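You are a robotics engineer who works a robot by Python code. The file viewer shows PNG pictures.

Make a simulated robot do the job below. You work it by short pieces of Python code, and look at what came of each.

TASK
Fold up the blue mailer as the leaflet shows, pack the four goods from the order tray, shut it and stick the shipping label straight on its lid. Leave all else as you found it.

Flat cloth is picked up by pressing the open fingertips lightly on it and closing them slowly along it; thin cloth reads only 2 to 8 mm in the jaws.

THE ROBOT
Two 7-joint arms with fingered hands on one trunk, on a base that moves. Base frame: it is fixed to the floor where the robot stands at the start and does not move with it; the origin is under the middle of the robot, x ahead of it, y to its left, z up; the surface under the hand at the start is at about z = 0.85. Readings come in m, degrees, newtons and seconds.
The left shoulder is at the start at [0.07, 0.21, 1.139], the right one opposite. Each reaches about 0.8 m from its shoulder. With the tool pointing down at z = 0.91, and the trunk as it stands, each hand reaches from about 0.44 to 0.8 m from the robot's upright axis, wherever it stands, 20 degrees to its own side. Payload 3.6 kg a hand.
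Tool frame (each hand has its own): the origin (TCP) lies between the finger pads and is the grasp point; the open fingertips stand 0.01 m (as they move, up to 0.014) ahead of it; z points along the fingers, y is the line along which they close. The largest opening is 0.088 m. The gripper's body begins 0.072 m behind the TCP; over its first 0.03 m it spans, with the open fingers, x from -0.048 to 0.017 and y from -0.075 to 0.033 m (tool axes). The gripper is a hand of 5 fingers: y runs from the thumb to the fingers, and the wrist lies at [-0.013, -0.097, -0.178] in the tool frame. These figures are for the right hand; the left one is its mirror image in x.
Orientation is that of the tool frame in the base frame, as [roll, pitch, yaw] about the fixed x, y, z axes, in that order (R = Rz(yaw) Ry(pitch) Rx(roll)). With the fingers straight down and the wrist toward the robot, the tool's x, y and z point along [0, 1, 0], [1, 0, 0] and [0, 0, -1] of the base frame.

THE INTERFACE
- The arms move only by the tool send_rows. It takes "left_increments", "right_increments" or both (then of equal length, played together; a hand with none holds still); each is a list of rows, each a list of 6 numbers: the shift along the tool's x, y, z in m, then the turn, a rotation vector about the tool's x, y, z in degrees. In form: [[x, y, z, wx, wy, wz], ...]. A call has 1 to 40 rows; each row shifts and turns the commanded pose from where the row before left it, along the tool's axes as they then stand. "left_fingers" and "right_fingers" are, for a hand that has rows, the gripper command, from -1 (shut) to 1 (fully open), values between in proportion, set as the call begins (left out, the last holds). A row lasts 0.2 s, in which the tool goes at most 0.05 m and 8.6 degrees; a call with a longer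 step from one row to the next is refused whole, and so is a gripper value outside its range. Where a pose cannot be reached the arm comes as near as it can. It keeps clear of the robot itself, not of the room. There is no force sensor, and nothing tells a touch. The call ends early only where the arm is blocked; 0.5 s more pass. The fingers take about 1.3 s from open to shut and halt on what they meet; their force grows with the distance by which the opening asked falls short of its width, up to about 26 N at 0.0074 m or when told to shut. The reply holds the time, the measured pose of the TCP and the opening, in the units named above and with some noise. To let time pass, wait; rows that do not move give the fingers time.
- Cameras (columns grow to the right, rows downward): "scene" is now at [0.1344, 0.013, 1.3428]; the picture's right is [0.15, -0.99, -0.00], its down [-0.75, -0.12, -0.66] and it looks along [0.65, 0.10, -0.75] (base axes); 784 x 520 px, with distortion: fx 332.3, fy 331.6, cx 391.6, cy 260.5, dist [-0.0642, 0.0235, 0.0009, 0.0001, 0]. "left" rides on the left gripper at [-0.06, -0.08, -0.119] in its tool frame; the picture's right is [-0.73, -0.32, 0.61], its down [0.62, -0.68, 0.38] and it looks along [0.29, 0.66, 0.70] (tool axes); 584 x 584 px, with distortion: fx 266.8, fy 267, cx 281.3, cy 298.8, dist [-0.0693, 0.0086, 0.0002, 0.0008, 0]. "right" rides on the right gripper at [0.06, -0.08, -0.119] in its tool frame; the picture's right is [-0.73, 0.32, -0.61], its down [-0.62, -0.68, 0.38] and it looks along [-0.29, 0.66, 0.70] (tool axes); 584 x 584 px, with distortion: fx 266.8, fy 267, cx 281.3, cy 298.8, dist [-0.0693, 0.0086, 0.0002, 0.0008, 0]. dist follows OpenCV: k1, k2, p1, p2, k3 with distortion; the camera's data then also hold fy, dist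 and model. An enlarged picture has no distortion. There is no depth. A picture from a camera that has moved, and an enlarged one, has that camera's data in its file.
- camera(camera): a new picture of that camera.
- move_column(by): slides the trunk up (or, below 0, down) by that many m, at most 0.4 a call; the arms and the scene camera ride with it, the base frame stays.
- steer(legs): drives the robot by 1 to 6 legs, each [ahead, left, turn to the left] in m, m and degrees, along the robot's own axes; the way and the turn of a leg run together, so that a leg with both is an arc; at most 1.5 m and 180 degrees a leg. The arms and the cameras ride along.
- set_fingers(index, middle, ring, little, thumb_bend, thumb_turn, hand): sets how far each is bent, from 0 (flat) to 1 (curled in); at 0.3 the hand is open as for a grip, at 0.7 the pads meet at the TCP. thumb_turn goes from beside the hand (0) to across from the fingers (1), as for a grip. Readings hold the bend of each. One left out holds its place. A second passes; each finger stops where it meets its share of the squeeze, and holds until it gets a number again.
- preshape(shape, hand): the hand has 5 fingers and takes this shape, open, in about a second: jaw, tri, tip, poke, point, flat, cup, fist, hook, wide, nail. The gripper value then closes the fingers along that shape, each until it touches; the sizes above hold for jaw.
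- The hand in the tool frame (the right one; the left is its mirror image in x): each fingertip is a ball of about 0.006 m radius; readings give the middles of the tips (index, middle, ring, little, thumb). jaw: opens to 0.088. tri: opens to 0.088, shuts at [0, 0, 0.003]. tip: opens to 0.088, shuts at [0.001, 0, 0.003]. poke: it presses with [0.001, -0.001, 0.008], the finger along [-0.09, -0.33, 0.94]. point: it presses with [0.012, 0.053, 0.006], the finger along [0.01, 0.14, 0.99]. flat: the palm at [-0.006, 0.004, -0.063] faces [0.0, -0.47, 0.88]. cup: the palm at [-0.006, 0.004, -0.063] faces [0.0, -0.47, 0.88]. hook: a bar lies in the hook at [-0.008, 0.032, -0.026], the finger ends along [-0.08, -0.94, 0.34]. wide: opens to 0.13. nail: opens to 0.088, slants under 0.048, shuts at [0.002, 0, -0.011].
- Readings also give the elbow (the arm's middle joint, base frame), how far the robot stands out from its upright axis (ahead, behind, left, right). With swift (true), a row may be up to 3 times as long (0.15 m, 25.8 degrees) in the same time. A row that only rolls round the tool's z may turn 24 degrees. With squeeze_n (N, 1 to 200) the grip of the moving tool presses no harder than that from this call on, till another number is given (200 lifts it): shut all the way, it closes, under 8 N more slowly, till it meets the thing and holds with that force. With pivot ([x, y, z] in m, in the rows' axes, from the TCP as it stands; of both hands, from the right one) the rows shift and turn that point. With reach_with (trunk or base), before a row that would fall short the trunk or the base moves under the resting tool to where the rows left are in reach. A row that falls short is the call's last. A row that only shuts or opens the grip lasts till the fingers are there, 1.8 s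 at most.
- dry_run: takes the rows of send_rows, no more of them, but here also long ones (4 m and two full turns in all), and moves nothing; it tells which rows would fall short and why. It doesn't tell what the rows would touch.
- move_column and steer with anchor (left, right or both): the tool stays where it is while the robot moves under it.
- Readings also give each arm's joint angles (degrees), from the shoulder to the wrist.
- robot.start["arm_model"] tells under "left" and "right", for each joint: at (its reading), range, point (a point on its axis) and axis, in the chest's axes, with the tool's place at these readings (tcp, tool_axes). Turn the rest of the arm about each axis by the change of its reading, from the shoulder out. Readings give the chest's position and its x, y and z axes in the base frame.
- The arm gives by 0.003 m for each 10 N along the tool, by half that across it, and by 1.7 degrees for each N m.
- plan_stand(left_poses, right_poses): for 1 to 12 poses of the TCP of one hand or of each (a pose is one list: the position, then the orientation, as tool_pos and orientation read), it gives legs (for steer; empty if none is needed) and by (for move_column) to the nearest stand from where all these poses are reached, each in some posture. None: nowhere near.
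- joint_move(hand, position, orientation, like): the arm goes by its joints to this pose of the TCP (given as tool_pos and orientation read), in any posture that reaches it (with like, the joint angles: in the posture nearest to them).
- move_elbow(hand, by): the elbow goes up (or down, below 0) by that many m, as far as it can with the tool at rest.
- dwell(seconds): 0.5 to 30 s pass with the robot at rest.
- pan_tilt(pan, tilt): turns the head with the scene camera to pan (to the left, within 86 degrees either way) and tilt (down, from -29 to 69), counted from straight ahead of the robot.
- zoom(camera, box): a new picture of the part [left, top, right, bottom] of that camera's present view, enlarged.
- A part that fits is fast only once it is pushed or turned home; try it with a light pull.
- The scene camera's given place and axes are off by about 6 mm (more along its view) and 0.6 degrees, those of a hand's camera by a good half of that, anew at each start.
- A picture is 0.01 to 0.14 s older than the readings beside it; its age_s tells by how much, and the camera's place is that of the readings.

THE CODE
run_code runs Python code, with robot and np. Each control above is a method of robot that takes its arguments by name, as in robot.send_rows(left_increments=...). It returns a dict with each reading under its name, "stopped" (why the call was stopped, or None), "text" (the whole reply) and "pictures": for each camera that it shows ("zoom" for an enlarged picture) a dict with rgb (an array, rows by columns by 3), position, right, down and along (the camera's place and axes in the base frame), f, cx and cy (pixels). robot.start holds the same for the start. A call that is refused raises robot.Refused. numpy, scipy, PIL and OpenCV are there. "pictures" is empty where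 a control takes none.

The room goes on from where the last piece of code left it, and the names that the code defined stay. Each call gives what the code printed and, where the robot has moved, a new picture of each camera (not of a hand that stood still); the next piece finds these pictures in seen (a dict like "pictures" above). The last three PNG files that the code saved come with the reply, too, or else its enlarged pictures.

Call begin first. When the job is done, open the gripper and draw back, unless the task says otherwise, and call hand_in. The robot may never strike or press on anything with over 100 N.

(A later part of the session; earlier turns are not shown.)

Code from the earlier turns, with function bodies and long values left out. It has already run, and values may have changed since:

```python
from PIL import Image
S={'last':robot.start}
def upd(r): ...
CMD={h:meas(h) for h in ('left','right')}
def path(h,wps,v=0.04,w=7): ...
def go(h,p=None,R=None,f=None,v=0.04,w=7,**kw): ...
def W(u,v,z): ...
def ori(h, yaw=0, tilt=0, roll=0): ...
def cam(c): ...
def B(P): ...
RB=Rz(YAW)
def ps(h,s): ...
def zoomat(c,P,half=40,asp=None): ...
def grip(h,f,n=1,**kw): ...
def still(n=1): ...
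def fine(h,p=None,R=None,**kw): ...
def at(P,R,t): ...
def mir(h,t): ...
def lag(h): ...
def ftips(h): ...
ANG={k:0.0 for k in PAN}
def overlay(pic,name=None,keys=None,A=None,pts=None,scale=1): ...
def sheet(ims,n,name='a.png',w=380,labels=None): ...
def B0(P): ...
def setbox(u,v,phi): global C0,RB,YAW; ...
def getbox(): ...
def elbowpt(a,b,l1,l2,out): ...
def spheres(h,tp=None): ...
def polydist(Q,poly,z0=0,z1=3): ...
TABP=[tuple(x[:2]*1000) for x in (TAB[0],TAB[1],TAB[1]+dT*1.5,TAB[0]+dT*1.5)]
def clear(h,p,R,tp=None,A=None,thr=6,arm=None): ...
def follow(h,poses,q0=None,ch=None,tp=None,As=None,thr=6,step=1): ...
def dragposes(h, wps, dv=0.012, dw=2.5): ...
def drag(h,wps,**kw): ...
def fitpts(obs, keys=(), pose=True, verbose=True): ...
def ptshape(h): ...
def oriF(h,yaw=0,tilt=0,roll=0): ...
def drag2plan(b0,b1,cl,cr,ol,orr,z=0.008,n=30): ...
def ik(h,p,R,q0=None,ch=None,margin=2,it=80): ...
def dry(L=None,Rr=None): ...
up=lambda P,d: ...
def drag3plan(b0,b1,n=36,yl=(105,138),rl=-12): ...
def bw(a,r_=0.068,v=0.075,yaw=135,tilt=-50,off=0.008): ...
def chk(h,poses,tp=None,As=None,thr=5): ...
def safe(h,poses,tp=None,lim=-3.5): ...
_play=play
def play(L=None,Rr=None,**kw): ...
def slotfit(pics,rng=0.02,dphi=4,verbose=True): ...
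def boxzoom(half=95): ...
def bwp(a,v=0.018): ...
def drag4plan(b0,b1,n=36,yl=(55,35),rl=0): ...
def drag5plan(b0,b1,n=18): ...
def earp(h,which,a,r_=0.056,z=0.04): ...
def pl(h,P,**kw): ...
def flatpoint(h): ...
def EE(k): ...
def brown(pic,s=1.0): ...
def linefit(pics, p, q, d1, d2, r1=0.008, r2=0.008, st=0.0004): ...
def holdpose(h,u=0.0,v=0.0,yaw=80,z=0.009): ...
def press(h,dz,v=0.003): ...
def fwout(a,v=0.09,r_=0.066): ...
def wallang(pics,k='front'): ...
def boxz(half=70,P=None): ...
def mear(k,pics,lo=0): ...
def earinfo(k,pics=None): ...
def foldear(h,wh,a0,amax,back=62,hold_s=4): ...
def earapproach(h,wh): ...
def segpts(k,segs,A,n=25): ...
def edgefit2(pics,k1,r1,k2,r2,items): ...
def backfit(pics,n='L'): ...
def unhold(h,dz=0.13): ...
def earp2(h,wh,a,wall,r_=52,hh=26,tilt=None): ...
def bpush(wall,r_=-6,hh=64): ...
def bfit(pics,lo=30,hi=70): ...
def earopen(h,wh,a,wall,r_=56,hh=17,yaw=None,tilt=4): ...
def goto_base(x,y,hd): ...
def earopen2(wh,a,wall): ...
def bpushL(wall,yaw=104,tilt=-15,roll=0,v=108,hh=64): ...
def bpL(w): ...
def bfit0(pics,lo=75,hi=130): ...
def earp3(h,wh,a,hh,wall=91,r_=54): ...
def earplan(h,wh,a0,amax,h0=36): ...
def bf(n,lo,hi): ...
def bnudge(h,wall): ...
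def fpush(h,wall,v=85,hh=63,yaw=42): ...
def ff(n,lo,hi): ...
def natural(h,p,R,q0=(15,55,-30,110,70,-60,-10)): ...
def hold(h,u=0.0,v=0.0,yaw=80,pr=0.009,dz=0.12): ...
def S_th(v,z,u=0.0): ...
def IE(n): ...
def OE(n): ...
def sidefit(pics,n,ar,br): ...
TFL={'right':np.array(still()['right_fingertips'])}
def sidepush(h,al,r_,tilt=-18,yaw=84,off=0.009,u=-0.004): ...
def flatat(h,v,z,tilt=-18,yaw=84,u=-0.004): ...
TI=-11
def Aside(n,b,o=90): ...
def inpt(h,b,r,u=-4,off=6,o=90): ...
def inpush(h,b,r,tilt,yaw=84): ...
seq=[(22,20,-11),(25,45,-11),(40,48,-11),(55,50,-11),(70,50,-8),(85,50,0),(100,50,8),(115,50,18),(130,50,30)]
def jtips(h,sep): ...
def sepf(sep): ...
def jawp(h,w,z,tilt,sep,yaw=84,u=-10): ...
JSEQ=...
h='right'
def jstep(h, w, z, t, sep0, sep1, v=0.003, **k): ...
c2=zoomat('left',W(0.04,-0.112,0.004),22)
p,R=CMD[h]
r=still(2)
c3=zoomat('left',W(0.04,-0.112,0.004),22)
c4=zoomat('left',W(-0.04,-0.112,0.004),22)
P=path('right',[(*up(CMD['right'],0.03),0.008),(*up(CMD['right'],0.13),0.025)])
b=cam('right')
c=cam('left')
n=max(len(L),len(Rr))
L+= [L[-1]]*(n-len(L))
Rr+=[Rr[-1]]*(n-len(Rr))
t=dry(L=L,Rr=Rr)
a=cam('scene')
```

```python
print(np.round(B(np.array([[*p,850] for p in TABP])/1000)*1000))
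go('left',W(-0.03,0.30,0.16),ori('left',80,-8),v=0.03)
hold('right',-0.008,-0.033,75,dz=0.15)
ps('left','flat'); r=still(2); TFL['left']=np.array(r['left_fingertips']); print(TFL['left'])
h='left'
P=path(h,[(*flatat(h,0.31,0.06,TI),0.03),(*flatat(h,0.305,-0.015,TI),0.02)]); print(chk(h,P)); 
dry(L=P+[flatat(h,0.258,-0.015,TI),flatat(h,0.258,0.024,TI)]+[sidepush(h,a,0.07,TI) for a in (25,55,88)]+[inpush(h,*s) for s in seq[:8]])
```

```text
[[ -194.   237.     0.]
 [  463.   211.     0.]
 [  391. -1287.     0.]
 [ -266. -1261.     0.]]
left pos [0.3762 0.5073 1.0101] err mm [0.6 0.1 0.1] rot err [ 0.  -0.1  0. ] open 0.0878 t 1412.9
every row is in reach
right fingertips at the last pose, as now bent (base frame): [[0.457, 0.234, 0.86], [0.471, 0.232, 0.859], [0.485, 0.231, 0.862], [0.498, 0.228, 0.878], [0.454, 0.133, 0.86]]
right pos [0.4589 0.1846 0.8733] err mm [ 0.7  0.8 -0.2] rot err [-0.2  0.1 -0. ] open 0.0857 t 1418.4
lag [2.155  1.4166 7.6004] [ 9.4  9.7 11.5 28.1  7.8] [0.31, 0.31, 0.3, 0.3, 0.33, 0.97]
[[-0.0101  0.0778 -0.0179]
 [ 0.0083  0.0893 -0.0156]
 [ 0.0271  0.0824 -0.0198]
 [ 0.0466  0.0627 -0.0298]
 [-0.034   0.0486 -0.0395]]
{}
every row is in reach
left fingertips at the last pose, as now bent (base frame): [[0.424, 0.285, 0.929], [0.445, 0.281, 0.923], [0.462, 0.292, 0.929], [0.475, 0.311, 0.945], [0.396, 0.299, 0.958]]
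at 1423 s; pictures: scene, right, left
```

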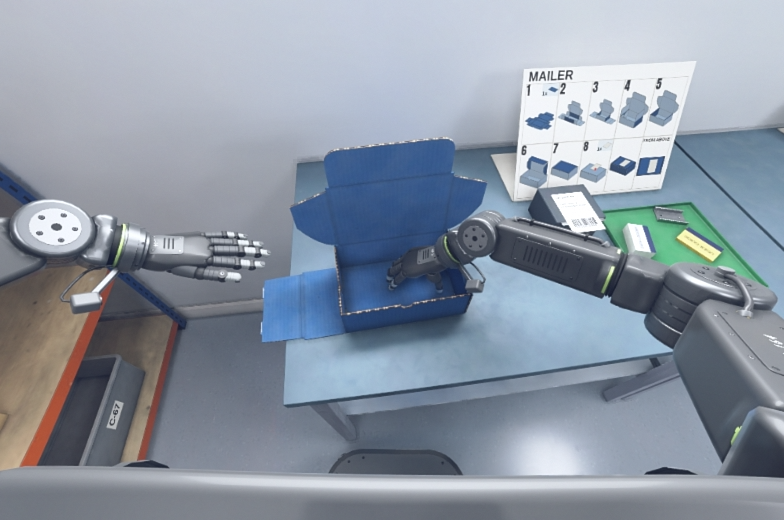

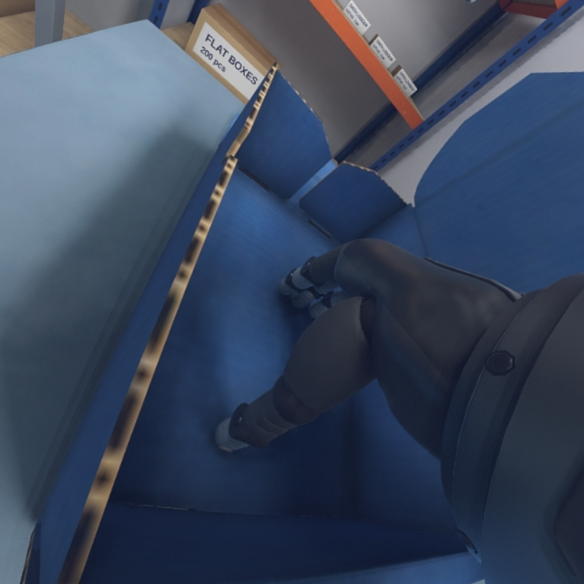

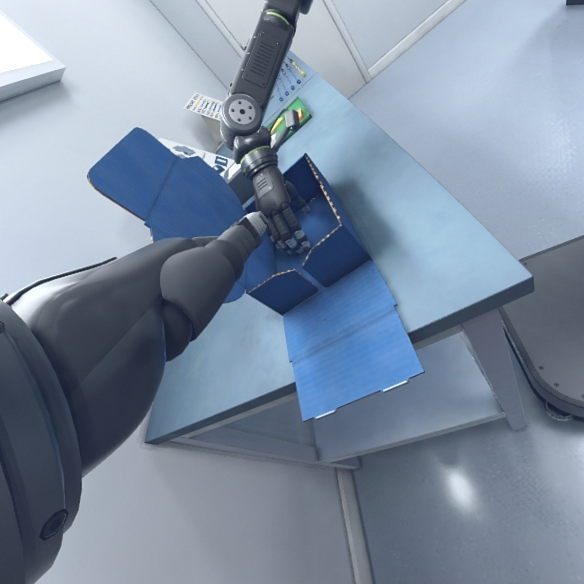

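```python
pl(h,P); fine(h); print(ftips(h),S['last']['left_elbow'],S['last']['left_joint angles'])
wps=[(*flatat(h,0.258,-0.015,TI),0.008),(*flatat(h,0.256,0.024,TI),0.005),(*flatat(h,0.225,0.021,TI),0.004),(*sidepush(h,14,0.086,TI),0.004),(*sidepush(h,25,0.078,TI),0.005),(*sidepush(h,35,0.072,TI),0.005),(*sidepush(h,45,0.069,TI),0.005)]
P=path(h,wps); pl(h,P); still(); print(ftips(h),lag(h),S['last']['left_bend'])
a=zoomat('scene',W(0,0.15,0.04),70); Image.fromarray(a['rgb']).save('a.png')
```

```text
left pos [0.3676 0.597  0.8029] err mm [-0.6  1.3  0.3] rot err [0.3 0.2 0.1] open 0.0001 t 1427.3
left pos [0.3689 0.5956 0.8026] err mm [ 0.7 -0.1 -0. ] rot err [-0.2 -0.3  0.1] open 0.0001 t 1430.8
[[-22.5 314.2 -14. ]
 [ -3.3 305.  -14.6]
 [ 14.6 314.6 -11.7]
 [ 31.7 337.8  -5.7]
 [-49.4 345.7   1.3]] [0.152, 0.7112, 1.1812] [48.1, 70.5, -97.6, 73.9, 160.6, -46.9, -123.8]
left pos [0.3908 0.4675 0.8639] err mm [-1.4  0.4  0.8] rot err [-0.1 -0.1  0. ] open 0.0001 t 1439.4
[[-22.7 184.5  45.4]
 [ -4.1 174.   46.6]
 [ 13.  184.7  49. ]
 [ 30.1 207.9  55.1]
 [-51.  215.6  62.3]] [-1.1296  0.8702  0.7262] [0.01, 0.0, 0.0, 0.01, 0.7, 0.0]
at 1440 s; pictures: scene, right, left, a.png
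```

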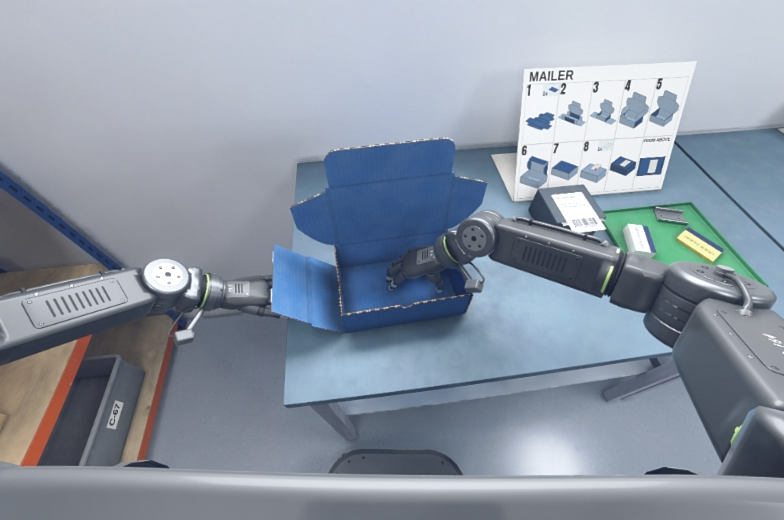

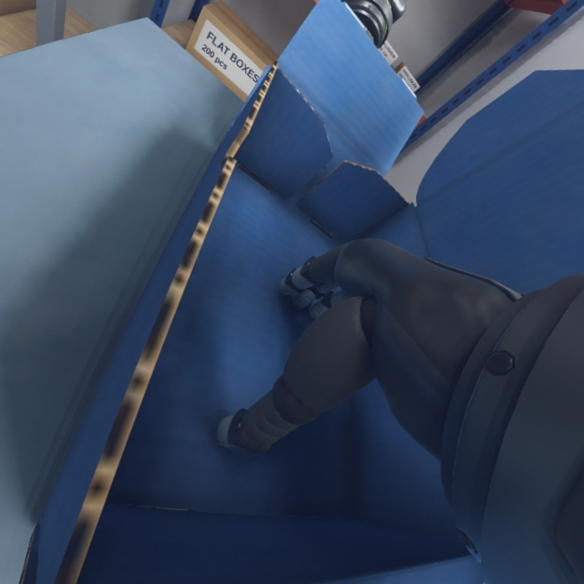

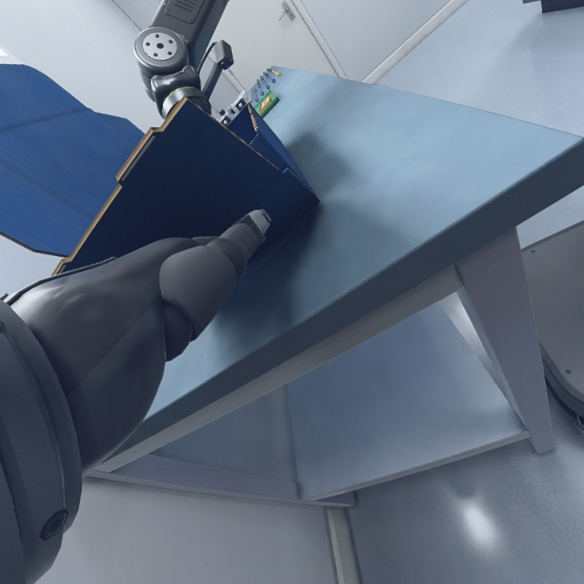

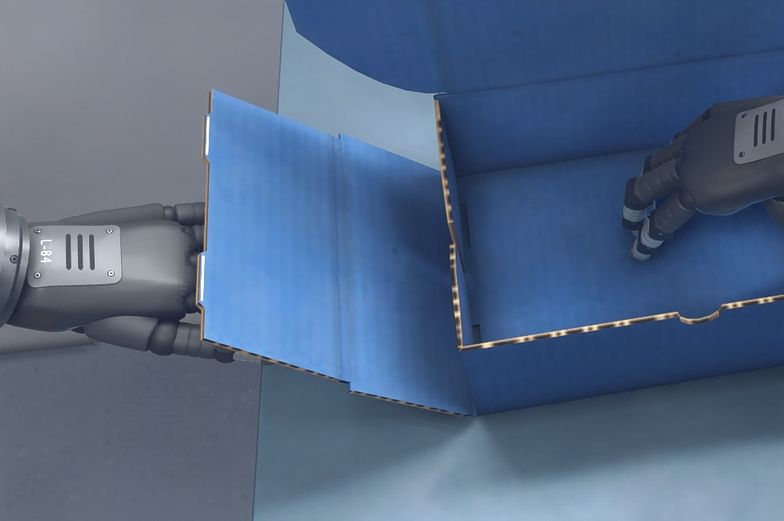

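```python
wps=[(*sidepush(h,a,0.066,TI),0.005) for a in (55,65,75,83,88)]
P=path(h,wps); pl(h,P); still(); print(ftips(h)[1],lag(h))
a0=zoomat('scene',W(0,0.12,0.07),60)
R=ori(h,84,-11)
wps=[(at(W(-0.004,0.1300,0.088),R,TFL[h][1]),R,0.004)]+[(*inpush(h,*s),0.004) for s in [(22,20,-11),(25,45,-11),(40,48,-11),(55,50,-11),(70,50,-8),(85,50,0)]]
P=path(h,wps); pl(h,P); still(); print(ftips(h)[1],lag(h))
a=zoomat('scene',W(0,0.10,0.07),60); b=cam('right')
sidefit([a,b],'L',np.arange(80,95,1),np.arange(50,110,2))
Image.fromarray(a0['rgb']).save('c.png'); overlay(a,'a.png'); overlay(b,'b.png',scale=1.5)
```

```text
left pos [0.3998 0.4236 0.887 ] err mm [-0.4 -0.3  0.7] rot err [-0.5 -0.5  0.2] open 0.0001 t 1445.7
[ -5.  129.6  73.7] [-1.3508 -0.7007 -0.3931]
left pos [0.4103 0.3651 0.934 ] err mm [-0.4  0.4 -0.1] rot err [-0.4 -0.7 -0.1] open 0.0001 t 1454.2
[ -4.3  65.8 102.2] [-0.4769  0.369  -0.2166]
outer 89.0 top fold 78.0 score 36.2
at 1455 s; pictures: scene, left, c.png, a.png, b.png
```

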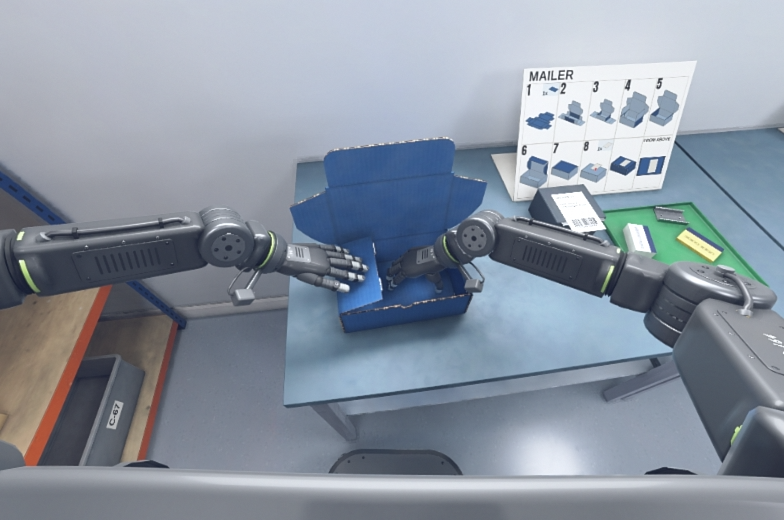

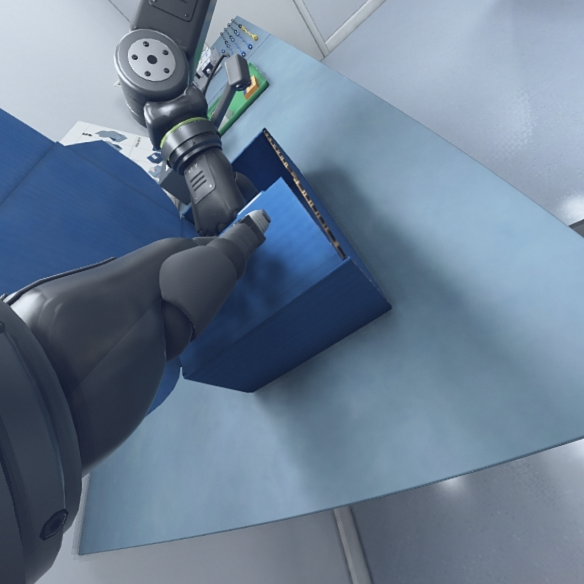

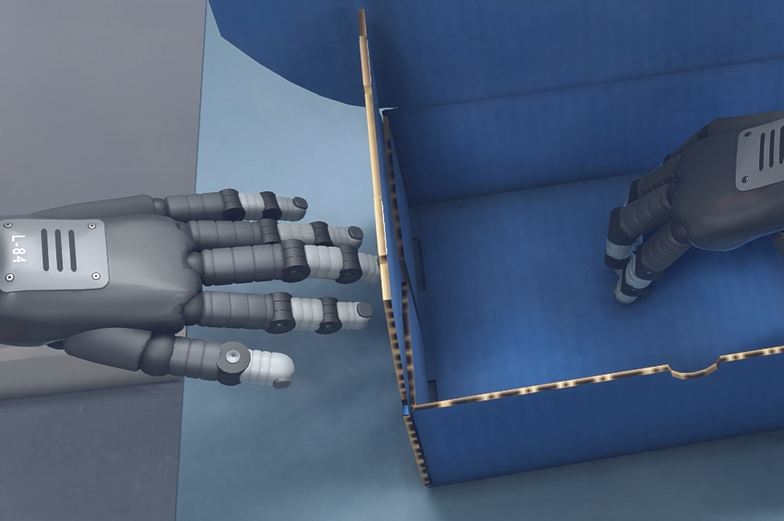

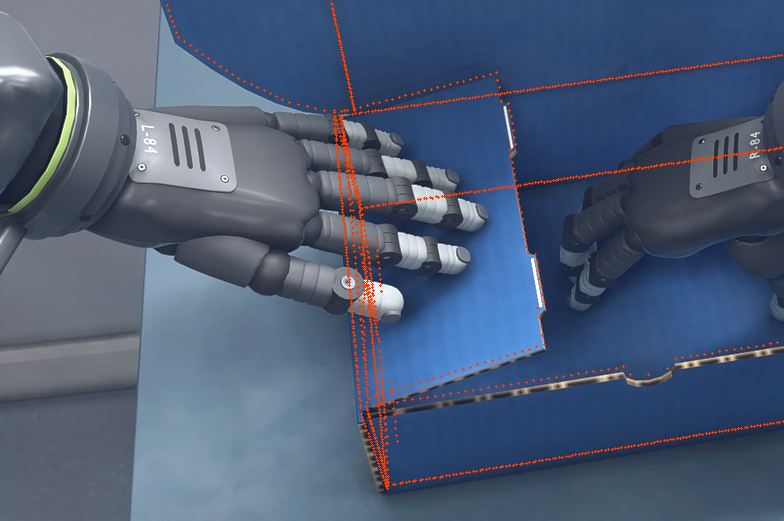

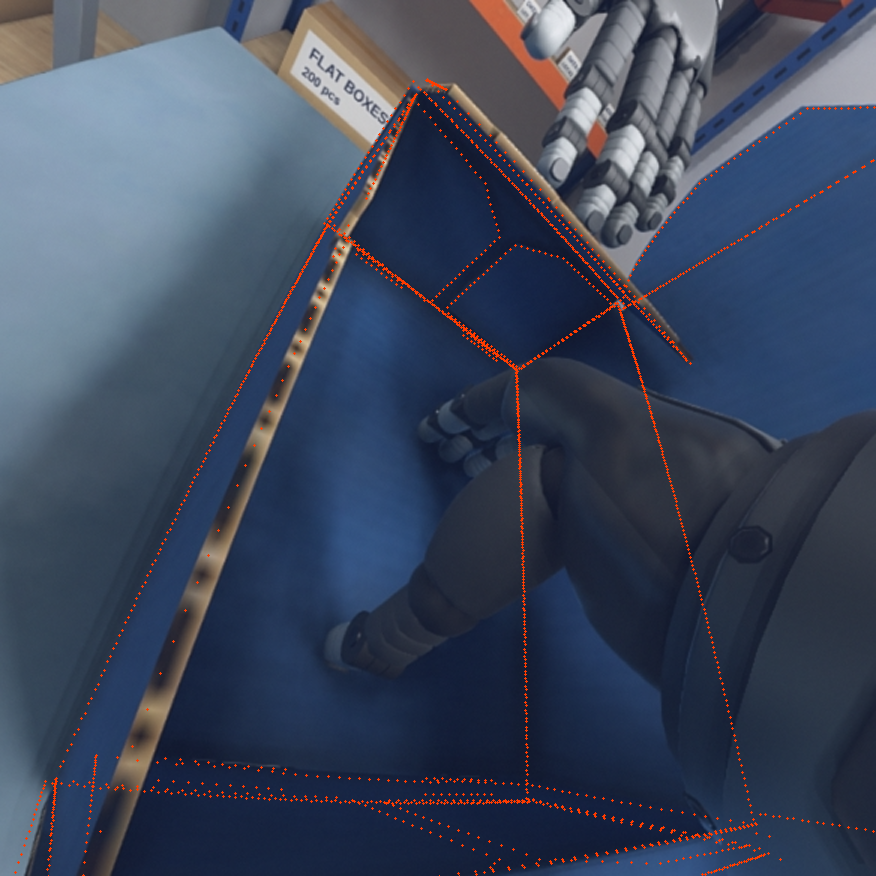

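```python
wps=[(*inpush(h,*s),0.003) for s in [(100,50,8),(112,50,16),(122,50,24)]]
P=path(h,wps,w=3); pl(h,P); still(); print(ftips(h)[1],lag(h))
a0=zoomat('scene',W(0,0.10,0.07),60)
wps=[(*inpush(h,*s),0.003) for s in [(112,50,16),(100,50,8),(85,50,0)]]
wps+=[(*up(inpush(h,85,50,0),0.05),0.008)]
P=path(h,wps,w=3); pl(h,P); 
p,R=CMD[h]; go(h,p+RB@[0,0.11,0.04],R); ps(h,'jaw'); still()
a=zoomat('scene',W(0,0.10,0.07),60)
b=cam('right'); c=cam('left')
sidefit([a,b,c],'L',np.arange(60,95,1),np.arange(60,130,2))
overlay(c,'c.png',scale=1.5); overlay(a,'a.png'); Image.fromarray(a0['rgb']).save('b.png')
```

```text
left pos [0.4093 0.3621 0.9399] err mm [-1.7 -2.   1.9] rot err [-0.6 -0.6  0. ] open 0.0001 t 1459.9
[-4.9 64.5 70. ] [-1.9564 -1.7494  1.9116]
left pos [0.4094 0.365  0.9848] err mm [-1.3  0.3  0.7] rot err [-0.1 -0.   0. ] open 0.0001 t 1465.0
left pos [0.3883 0.4739 1.0241] err mm [-2.3  1.  -0. ] rot err [-0.2 -0.2  0. ] open 0.0001 t 1466.6
outer 67.0 top fold 74.0 score 38.8
at 1469 s; pictures: scene, left, c.png, a.png, b.png
```

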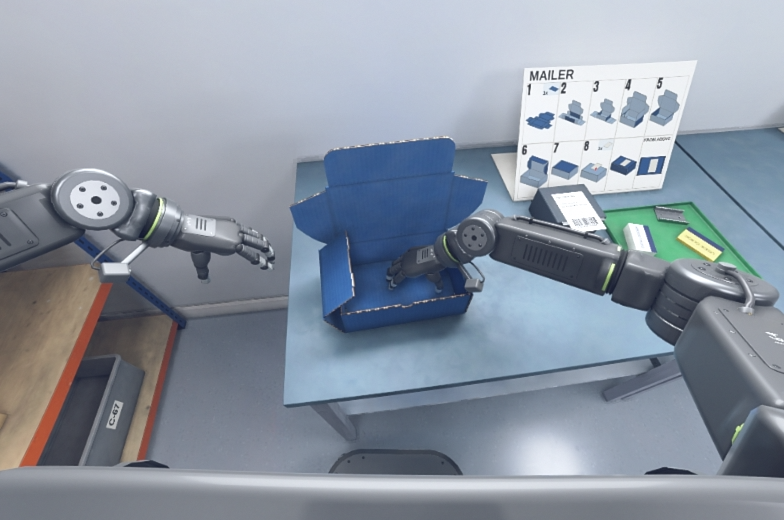

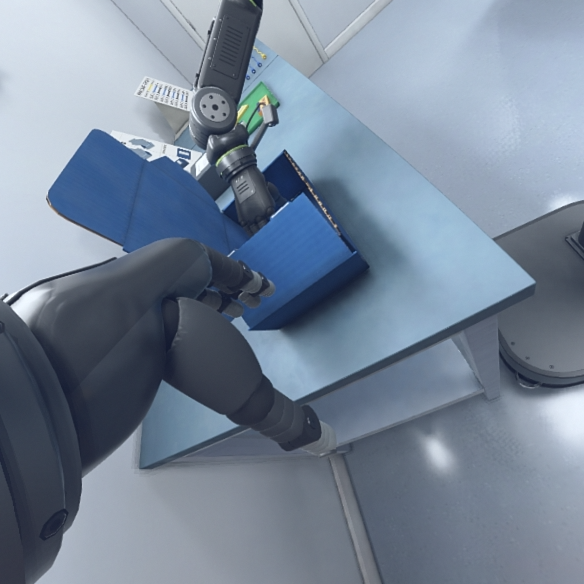

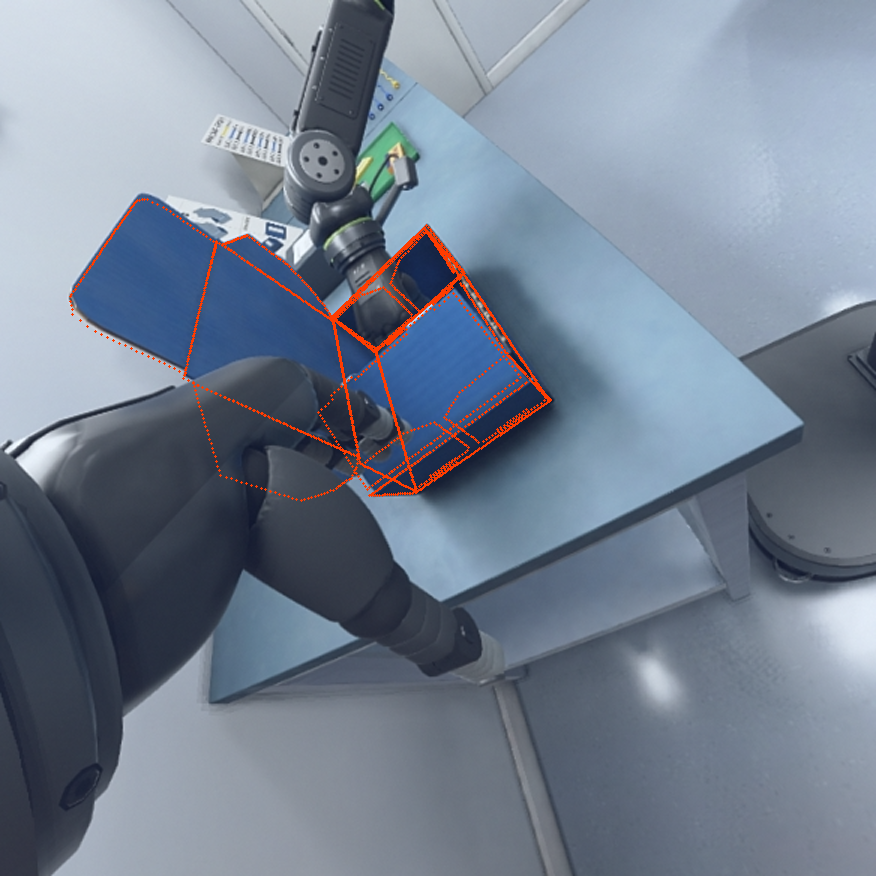

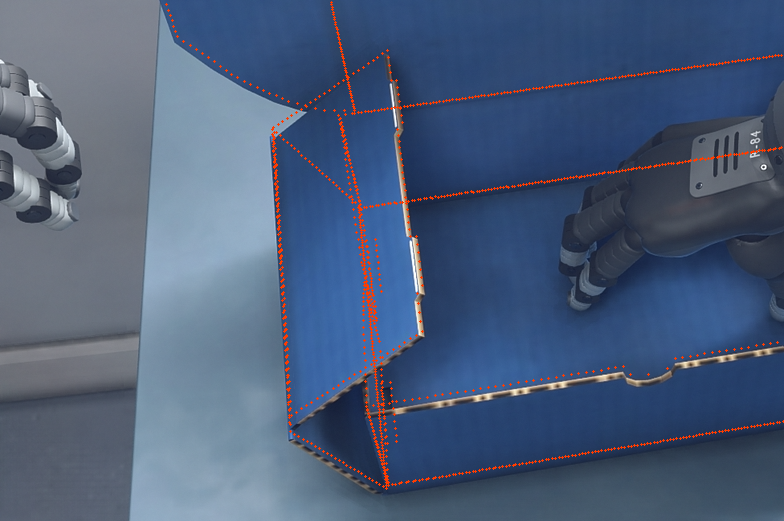

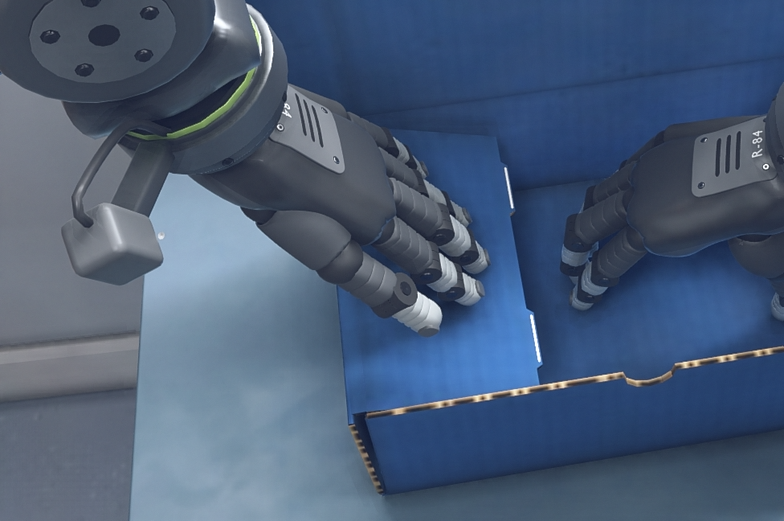

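```python
for w,z,t,sep,o,b_ in [(170,60,-57,100,67,74),(150,60,-57,100,67,74),(140,60,-57,100,77,74),(131,60,-57,100,87,74),(131,60,-57,72,87,74)]:
    pz=jawp(h,w,z,t,sep); print((w,z,t,sep),chk(h,[pz],tp=jtips(h,sep),As=[Aside('L',b_,o)],thr=10))
t=dry(L=[jawp(h,185,60,-57,100),jawp(h,131,60,-57,100)]+[jawp(h,*s[:4]) for s in JSEQ[3:]])
assert 'every row' in t
P=path(h,[(*up(jawp(h,185,60,-57,100),0.03),0.025),(*jawp(h,170,60,-57,100),0.015)]); w=chk(h,P); print(w); assert not w
pl(h,P); fine(h)
P=path(h,[(*jawp(h,150,60,-57,100),0.005),(*jawp(h,131,60,-57,100),0.004)]); pl(h,P); still(); print(ftips(h))
for s0,s1 in [(100,86),(86,72)]: jstep(h,131,60,-57,s0,s1)
P=path(h,[(*jawp(h,130,60,t,72),0.005) for t in (-48,-41,-34,-28,-22)],w=3); pl(h,P); still(); print(ftips(h))
a=zoomat('scene',W(0,0.10,0.07),60); Image.fromarray(a['rgb']).save('a.png')
```

```text
(170, 60, -57, 100) {}
(150, 60, -57, 100) {'thumb-outL': (-3.1, 0), 'thumb-brL': (2.6, 0), 'index-inL': (5.7, 0), 'ring-inL': (9.1, 0), 'thumb-inL': (9.2, 0), 'middle-inL': (6.0, 0)}
(140, 60, -57, 100) {'thumb-outL': (-1.7, 0), 'thumb-brL': (8.0, 0)}
(131, 60, -57, 100) {'thumb-feL': (6.0, 0), 'thumb-outL': (-0.3, 0)}
(131, 60, -57, 72) {'thumb-feL': (6.0, 0), 'thumb-outL': (-0.3, 0)}
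every row is in reach
left fingertips at the last pose, as now bent (base frame): [[0.438, 0.282, 0.884], [0.452, 0.285, 0.884], [0.465, 0.288, 0.887], [0.477, 0.295, 0.903], [0.414, 0.378, 0.886]]
{}
left pos [0.4263 0.3582 0.9533] err mm [-0.3  0.4  0.8] rot err [-0.2 -0.1 -0.1] open 0.0818 t 1474.2
left pos [0.4266 0.3583 0.9528] err mm [-0.   0.5  0.3] rot err [-0.2 -0.1 -0.1] open 0.0818 t 1476.5
left pos [0.4329 0.3205 0.9537] err mm [-0.9  1.1  1.2] rot err [-0.1 -0.  -0.1] open 0.0794 t 1479.1
[[-10.3  76.6 142.7]
 [  4.8  76.9 144.1]
 [ 18.   80.9 146.5]
 [ 29.   97.  153.2]
 [-10.3 130.6  62.3]]
left pos [0.4353 0.3141 0.9271] err mm [-0.2  1.  -0.4] rot err [-0.1 -0.1  0. ] open 0.0614 t 1488.5
[[ -8.6  63.4  86.8]
 [  5.5  66.2  87.5]
 [ 20.1  68.7  91.5]
 [ 32.3  74.4  99.1]
 [ -9.5 132.   59.8]]
at 1490 s; pictures: scene, left, a.png
```

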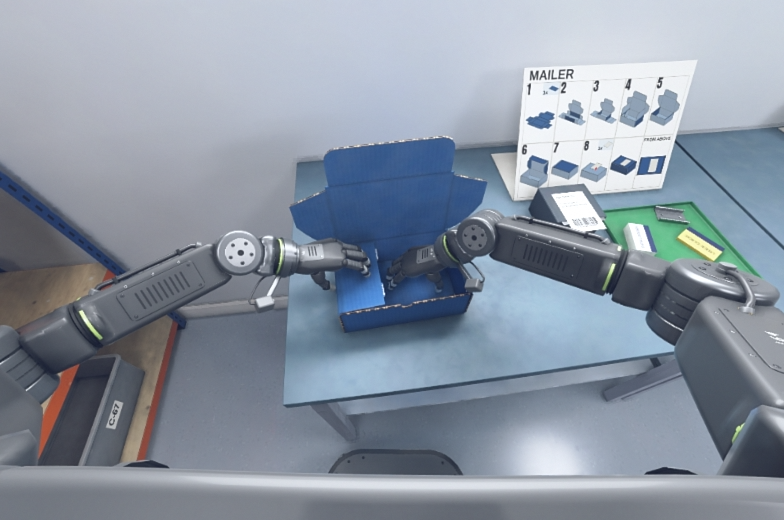

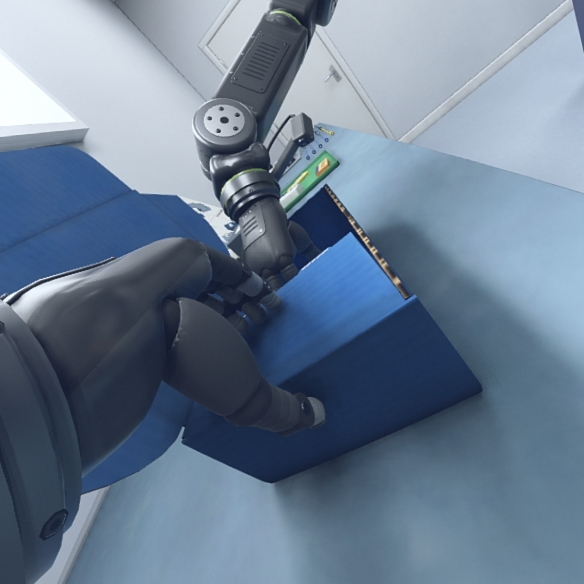

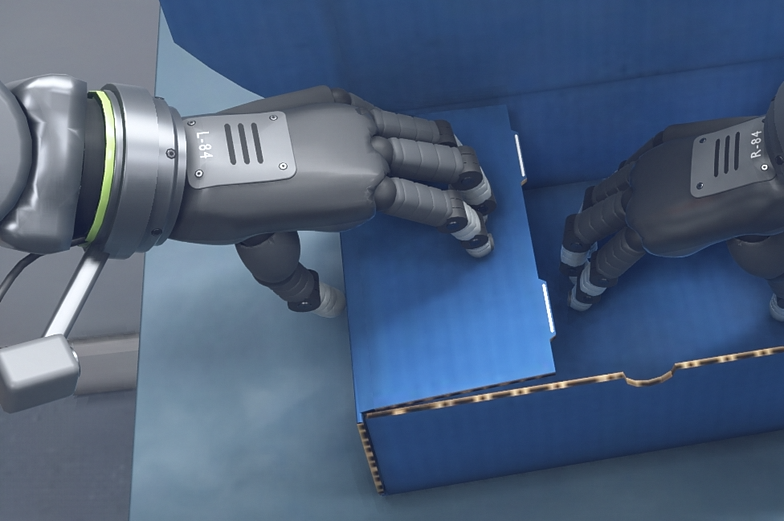

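```python
for (w,z,t,s1) in [(129,58,-13,66),(129,53,-8,60),(129,47,-7,54),(129,42,-6,47),(128.5,36,-5,40),(128,33,-4,33),(127,35,-3,27)]:
    jstep(h,w,z,t,None,s1); print(ftips(h)[[0,1,2,4]].tolist(),np.round(lag(h),1))
for sep in (20,12):
    grip(h,sepf(sep),n=3); r=still(); print(sep,ftips(h)[[0,1,2,4]].tolist(),np.round(lag(h),1),r['left_opening'])
b=zoomat('right',W(0,0.11,0.02),60); overlay(b,'b.png',keys=['base'])
a=zoomat('scene',W(0,0.10,0.03),45); Image.fromarray(a['rgb']).save('a.png')
```

```text
[[-9.7, 68.4, 72.5], [4.4, 70.4, 72.6], [18.3, 75.9, 74.7], [-11.5, 126.2, 59.0]] [-1.1  0.2 -1. ]
[[-9.7, 68.9, 62.3], [4.2, 69.2, 62.7], [18.2, 72.2, 66.6], [-10.5, 129.1, 55.1]] [-0.5 -1.  -0.3]
[[-9.6, 74.3, 56.2], [4.1, 74.0, 55.1], [18.8, 75.7, 58.6], [-10.0, 129.0, 49.6]] [ 0.1 -1.2 -0. ]
[[-9.9, 81.9, 49.7], [4.1, 82.2, 48.7], [17.9, 85.4, 52.9], [-9.3, 127.5, 45.4]] [ 0.1 -0.5  0.5]
[[-11.2, 86.6, 41.4], [2.8, 88.4, 41.7], [16.3, 90.0, 44.9], [-11.2, 125.3, 38.3]] [-0.8 -1.6  0.3]
[[-9.2, 93.0, 37.3], [4.8, 92.9, 37.4], [18.2, 94.5, 40.4], [-7.7, 125.3, 36.3]] [ 2.  -0.7  0.4]
[[-11.6, 95.1, 36.8], [3.6, 95.5, 37.0], [17.1, 96.5, 40.9], [-8.9, 124.8, 35.7]] [ 0.7 -1.4 -0.7]
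20 [[-12.0, 98.7, 36.8], [3.9, 99.2, 37.3], [16.9, 99.2, 39.0], [-9.4, 125.3, 37.2]] [ 0.9  0.3 -1. ] 0.0165
12 [[-11.1, 99.9, 38.0], [3.9, 99.5, 37.2], [16.7, 99.6, 39.8], [-10.5, 124.4, 37.4]] [ 0.8  0.6 -1.1] 0.0161
at 1516 s; pictures: scene, left, b.png, a.png
```

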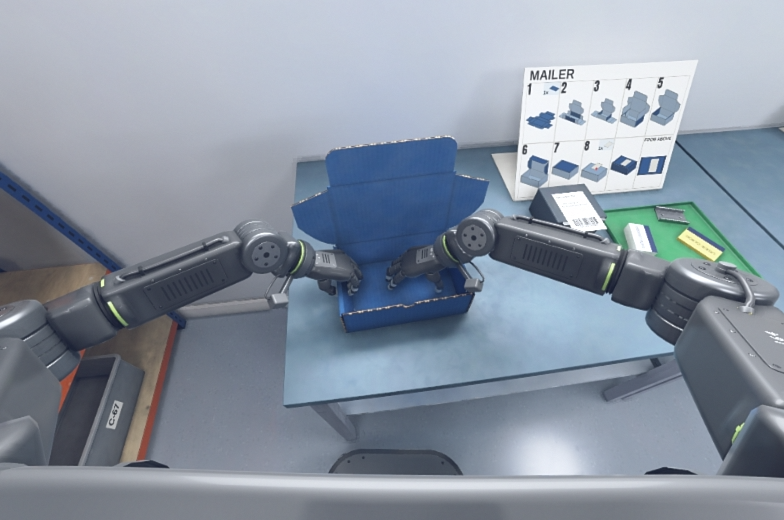

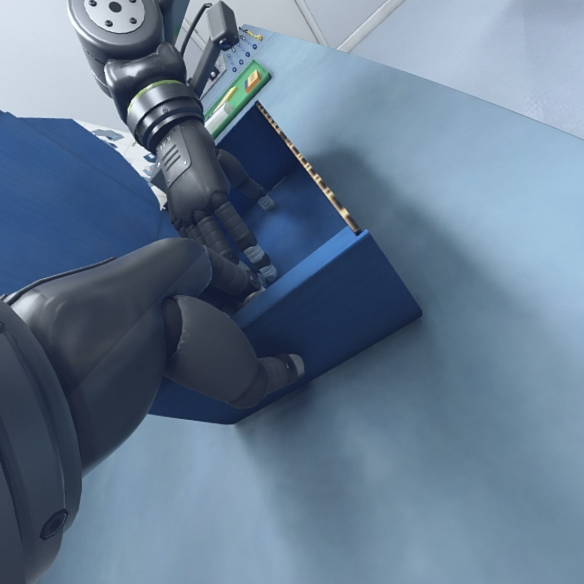

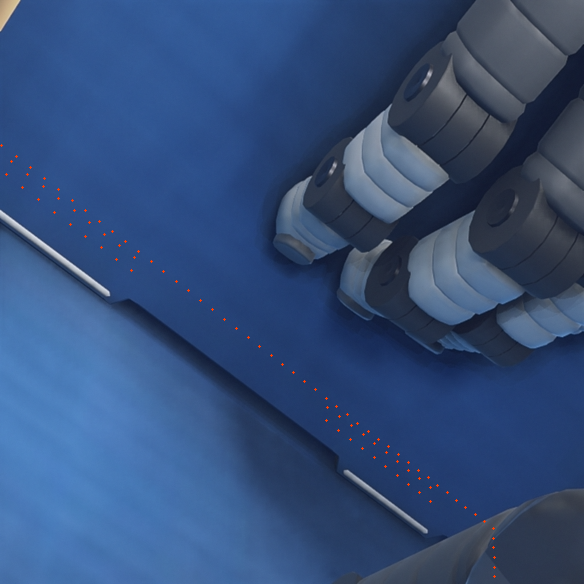

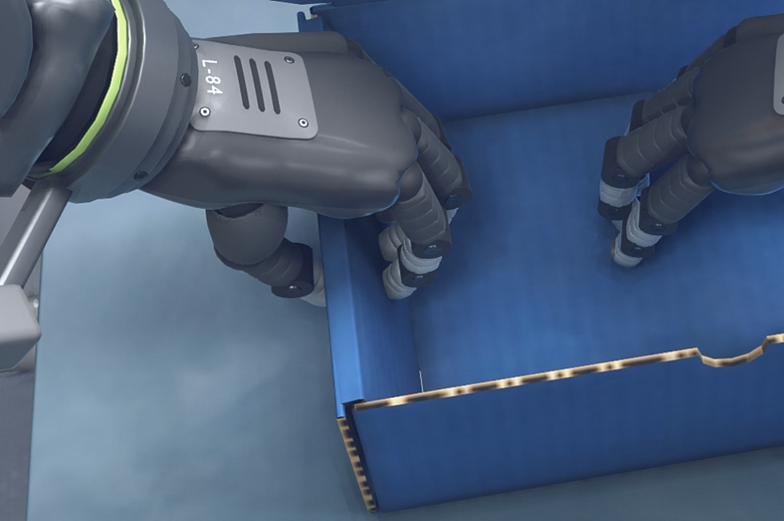

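```python
for i in range(3):
    p,R=CMD[h]; go(h,p+RB@[0,0,0.002],R,v=0.002,quiet=True); r=still(); print(ftips(h)[[0,1,2,4]].tolist(),np.round(lag(h),1),r['left_opening'])
    if r['left_opening']<0.0095: break
b=zoomat('right',W(0,0.11,0.02),60); overlay(b,'b.png',keys=['base'])
a=zoomat('scene',W(0,0.10,0.03),45); Image.fromarray(a['rgb']).save('a.png')
```

```text
[[-16.9, 106.3, 38.5], [1.6, 105.7, 37.8], [14.6, 105.0, 41.3], [-9.7, 122.4, 38.0]] [ 0.2  1.1 -2.7] 0.0109
[[-12.0, 106.2, 39.2], [-0.9, 106.8, 39.4], [14.7, 106.6, 41.3], [-10.3, 122.7, 39.3]] [-1.1  1.8 -3.2] 0.0082
at 1521 s; pictures: scene, left, b.png, a.png
```

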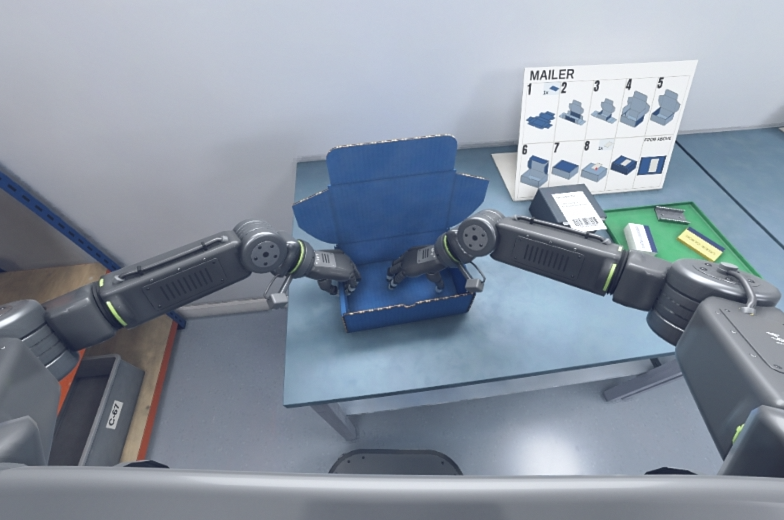

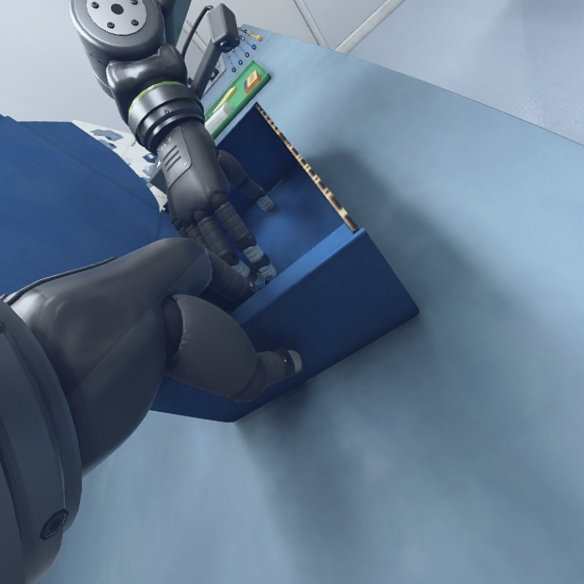

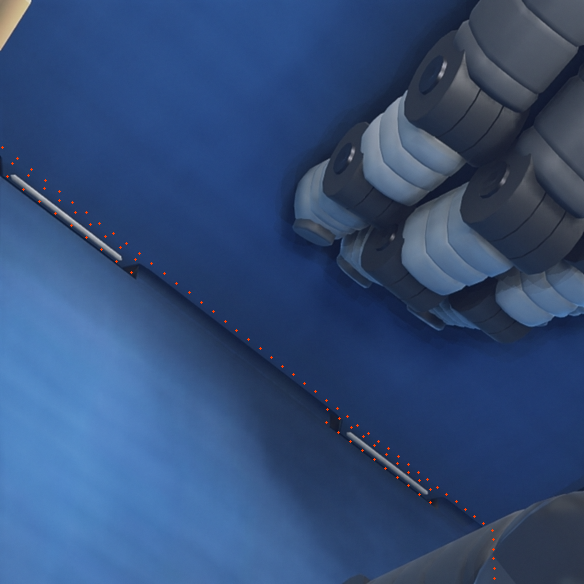

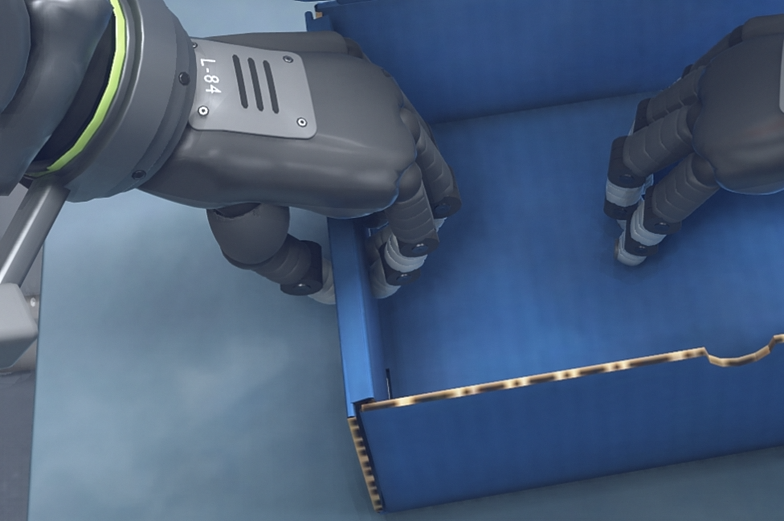

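```python
p,R=CMD[h]; go(h,p+RB@[0,0.001,-0.007],R,v=0.002,quiet=True); r=still(); print(ftips(h)[[0,1,2,4]].tolist(),np.round(lag(h),1),r['left_opening'])
p,R=CMD[h]; go(h,p+RB@[0,0,0.003],R,v=0.002,quiet=True)
for sep in (22,28,40,56): grip(h,sepf(sep),n=3)
r=still(2)
c3=zoomat('right',W(0.04,0.112,0.004),22); c4=zoomat('right',W(-0.04,0.112,0.004),22)
sheet([c3,c4],2,'c.png',w=500)
ANG.update(Aside('L',180,90)); ANG['feL']=90; ANG['beL']=90
P=path(h,[(*up(CMD[h],0.03),0.008),(*up(CMD[h],0.14),0.025)]); _play(L=P,quiet=True); grip(h,1)
unhold('right',0.16); still()
a=boxz(90); overlay(a,'a.png')
```

```text
[[-14.6, 106.4, 36.9], [1.9, 107.3, 37.4], [15.8, 107.2, 39.3], [-9.6, 123.7, 36.2]] [0.3 0.1 1.8] 0.0075
at 1541 s; pictures: scene, right, left, c.png, a.png
```

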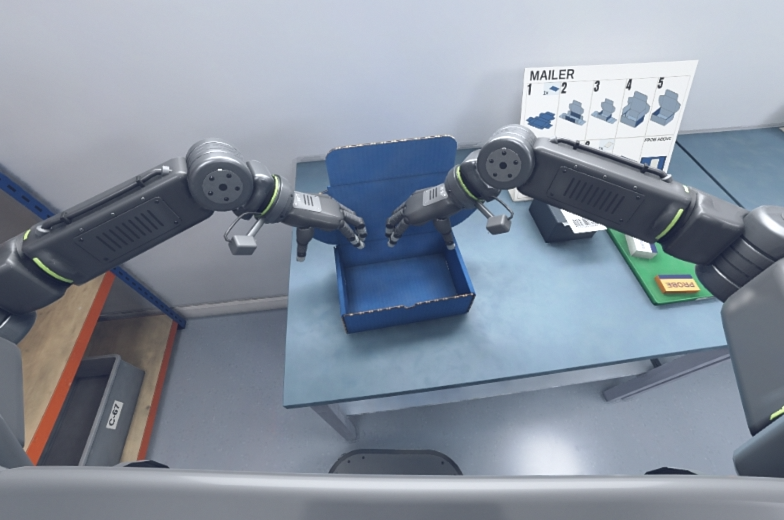

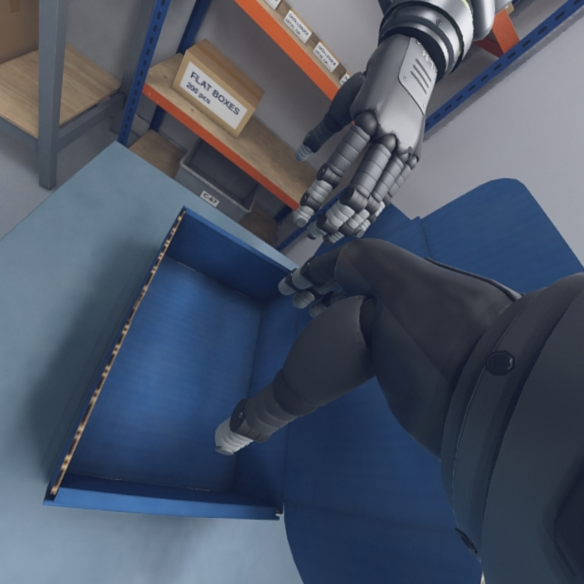

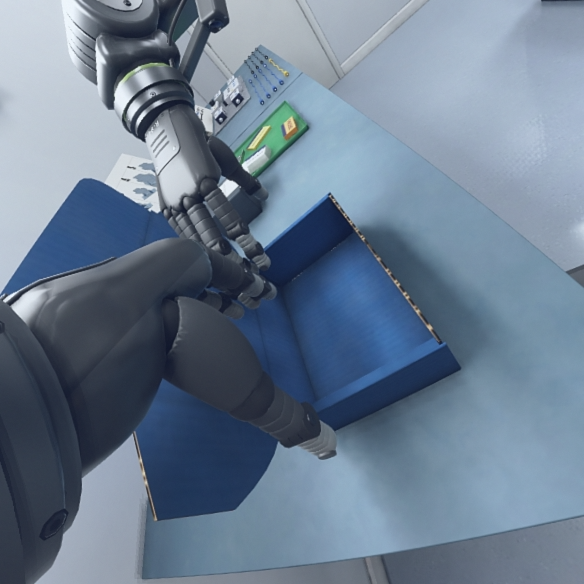

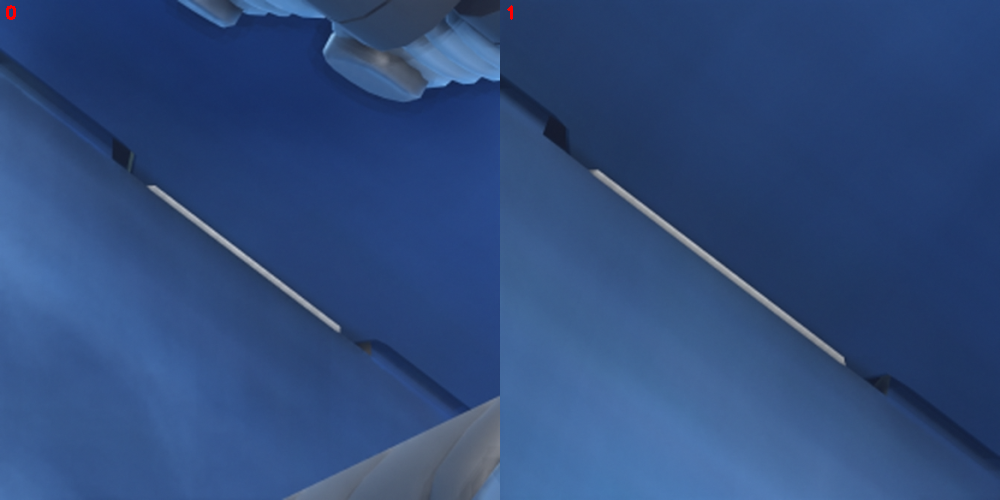

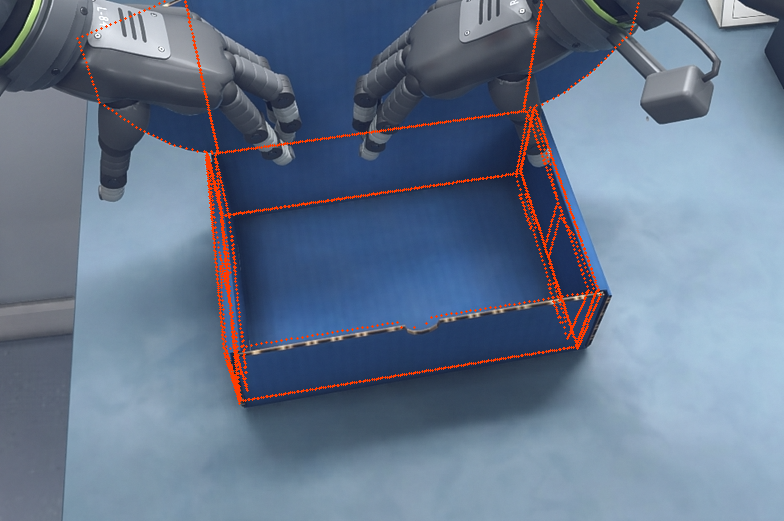

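```python
L=path('left',[(W(-0.10,0.24,0.21),ori('left',55,-5),0.03)]); Rr=path('right',[(W(-0.11,-0.18,0.21),ori('right',55,-5),0.03)])
n=max(len(L),len(Rr)); L+= [L[-1]]*(n-len(L)); Rr+=[Rr[-1]]*(n-len(Rr))
print(chk('left',L),chk('right',Rr)); t=dry(L=L,Rr=Rr)
assert 'every row' in t
play(L=L,Rr=Rr)
goto_base(0.0,-0.06,0); still()
upd(robot.pan_tilt(pan=-35,tilt=42)); still()
a=cam('scene'); Image.fromarray(a['rgb']).save('a.png')
print(S['last']['left_joint angles'],S['last']['right_joint angles'])
```

```text
{} {}
left hand would fall short: row 5, 6 (row 5: joint 4 at its end (1 is at the shoulder); short by 0.008 m and 2.0 degrees; the last pose is in reach with the trunk moved by 0.1 m; with reach_with the robot looks for a place from which the rows are in reach)
left fingertips at the last pose, as now bent (base frame): [[0.346, 0.399, 1.061], [0.359, 0.406, 1.061], [0.369, 0.416, 1.063], [0.375, 0.428, 1.08], [0.281, 0.47, 1.054]]
right fingertips at the last pose, as now bent (base frame): [[0.402, 0.07, 1.063], [0.415, 0.064, 1.063], [0.427, 0.058, 1.066], [0.438, 0.049, 1.081], [0.365, -0.023, 1.056]]
Traceback (most recent call last):
  File "code136", line 4, in <module>
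    assert 'every row' in t
           ^^^^^^^^^^^^^^^^
AssertionError
at 1541 s; pictures: scene
```

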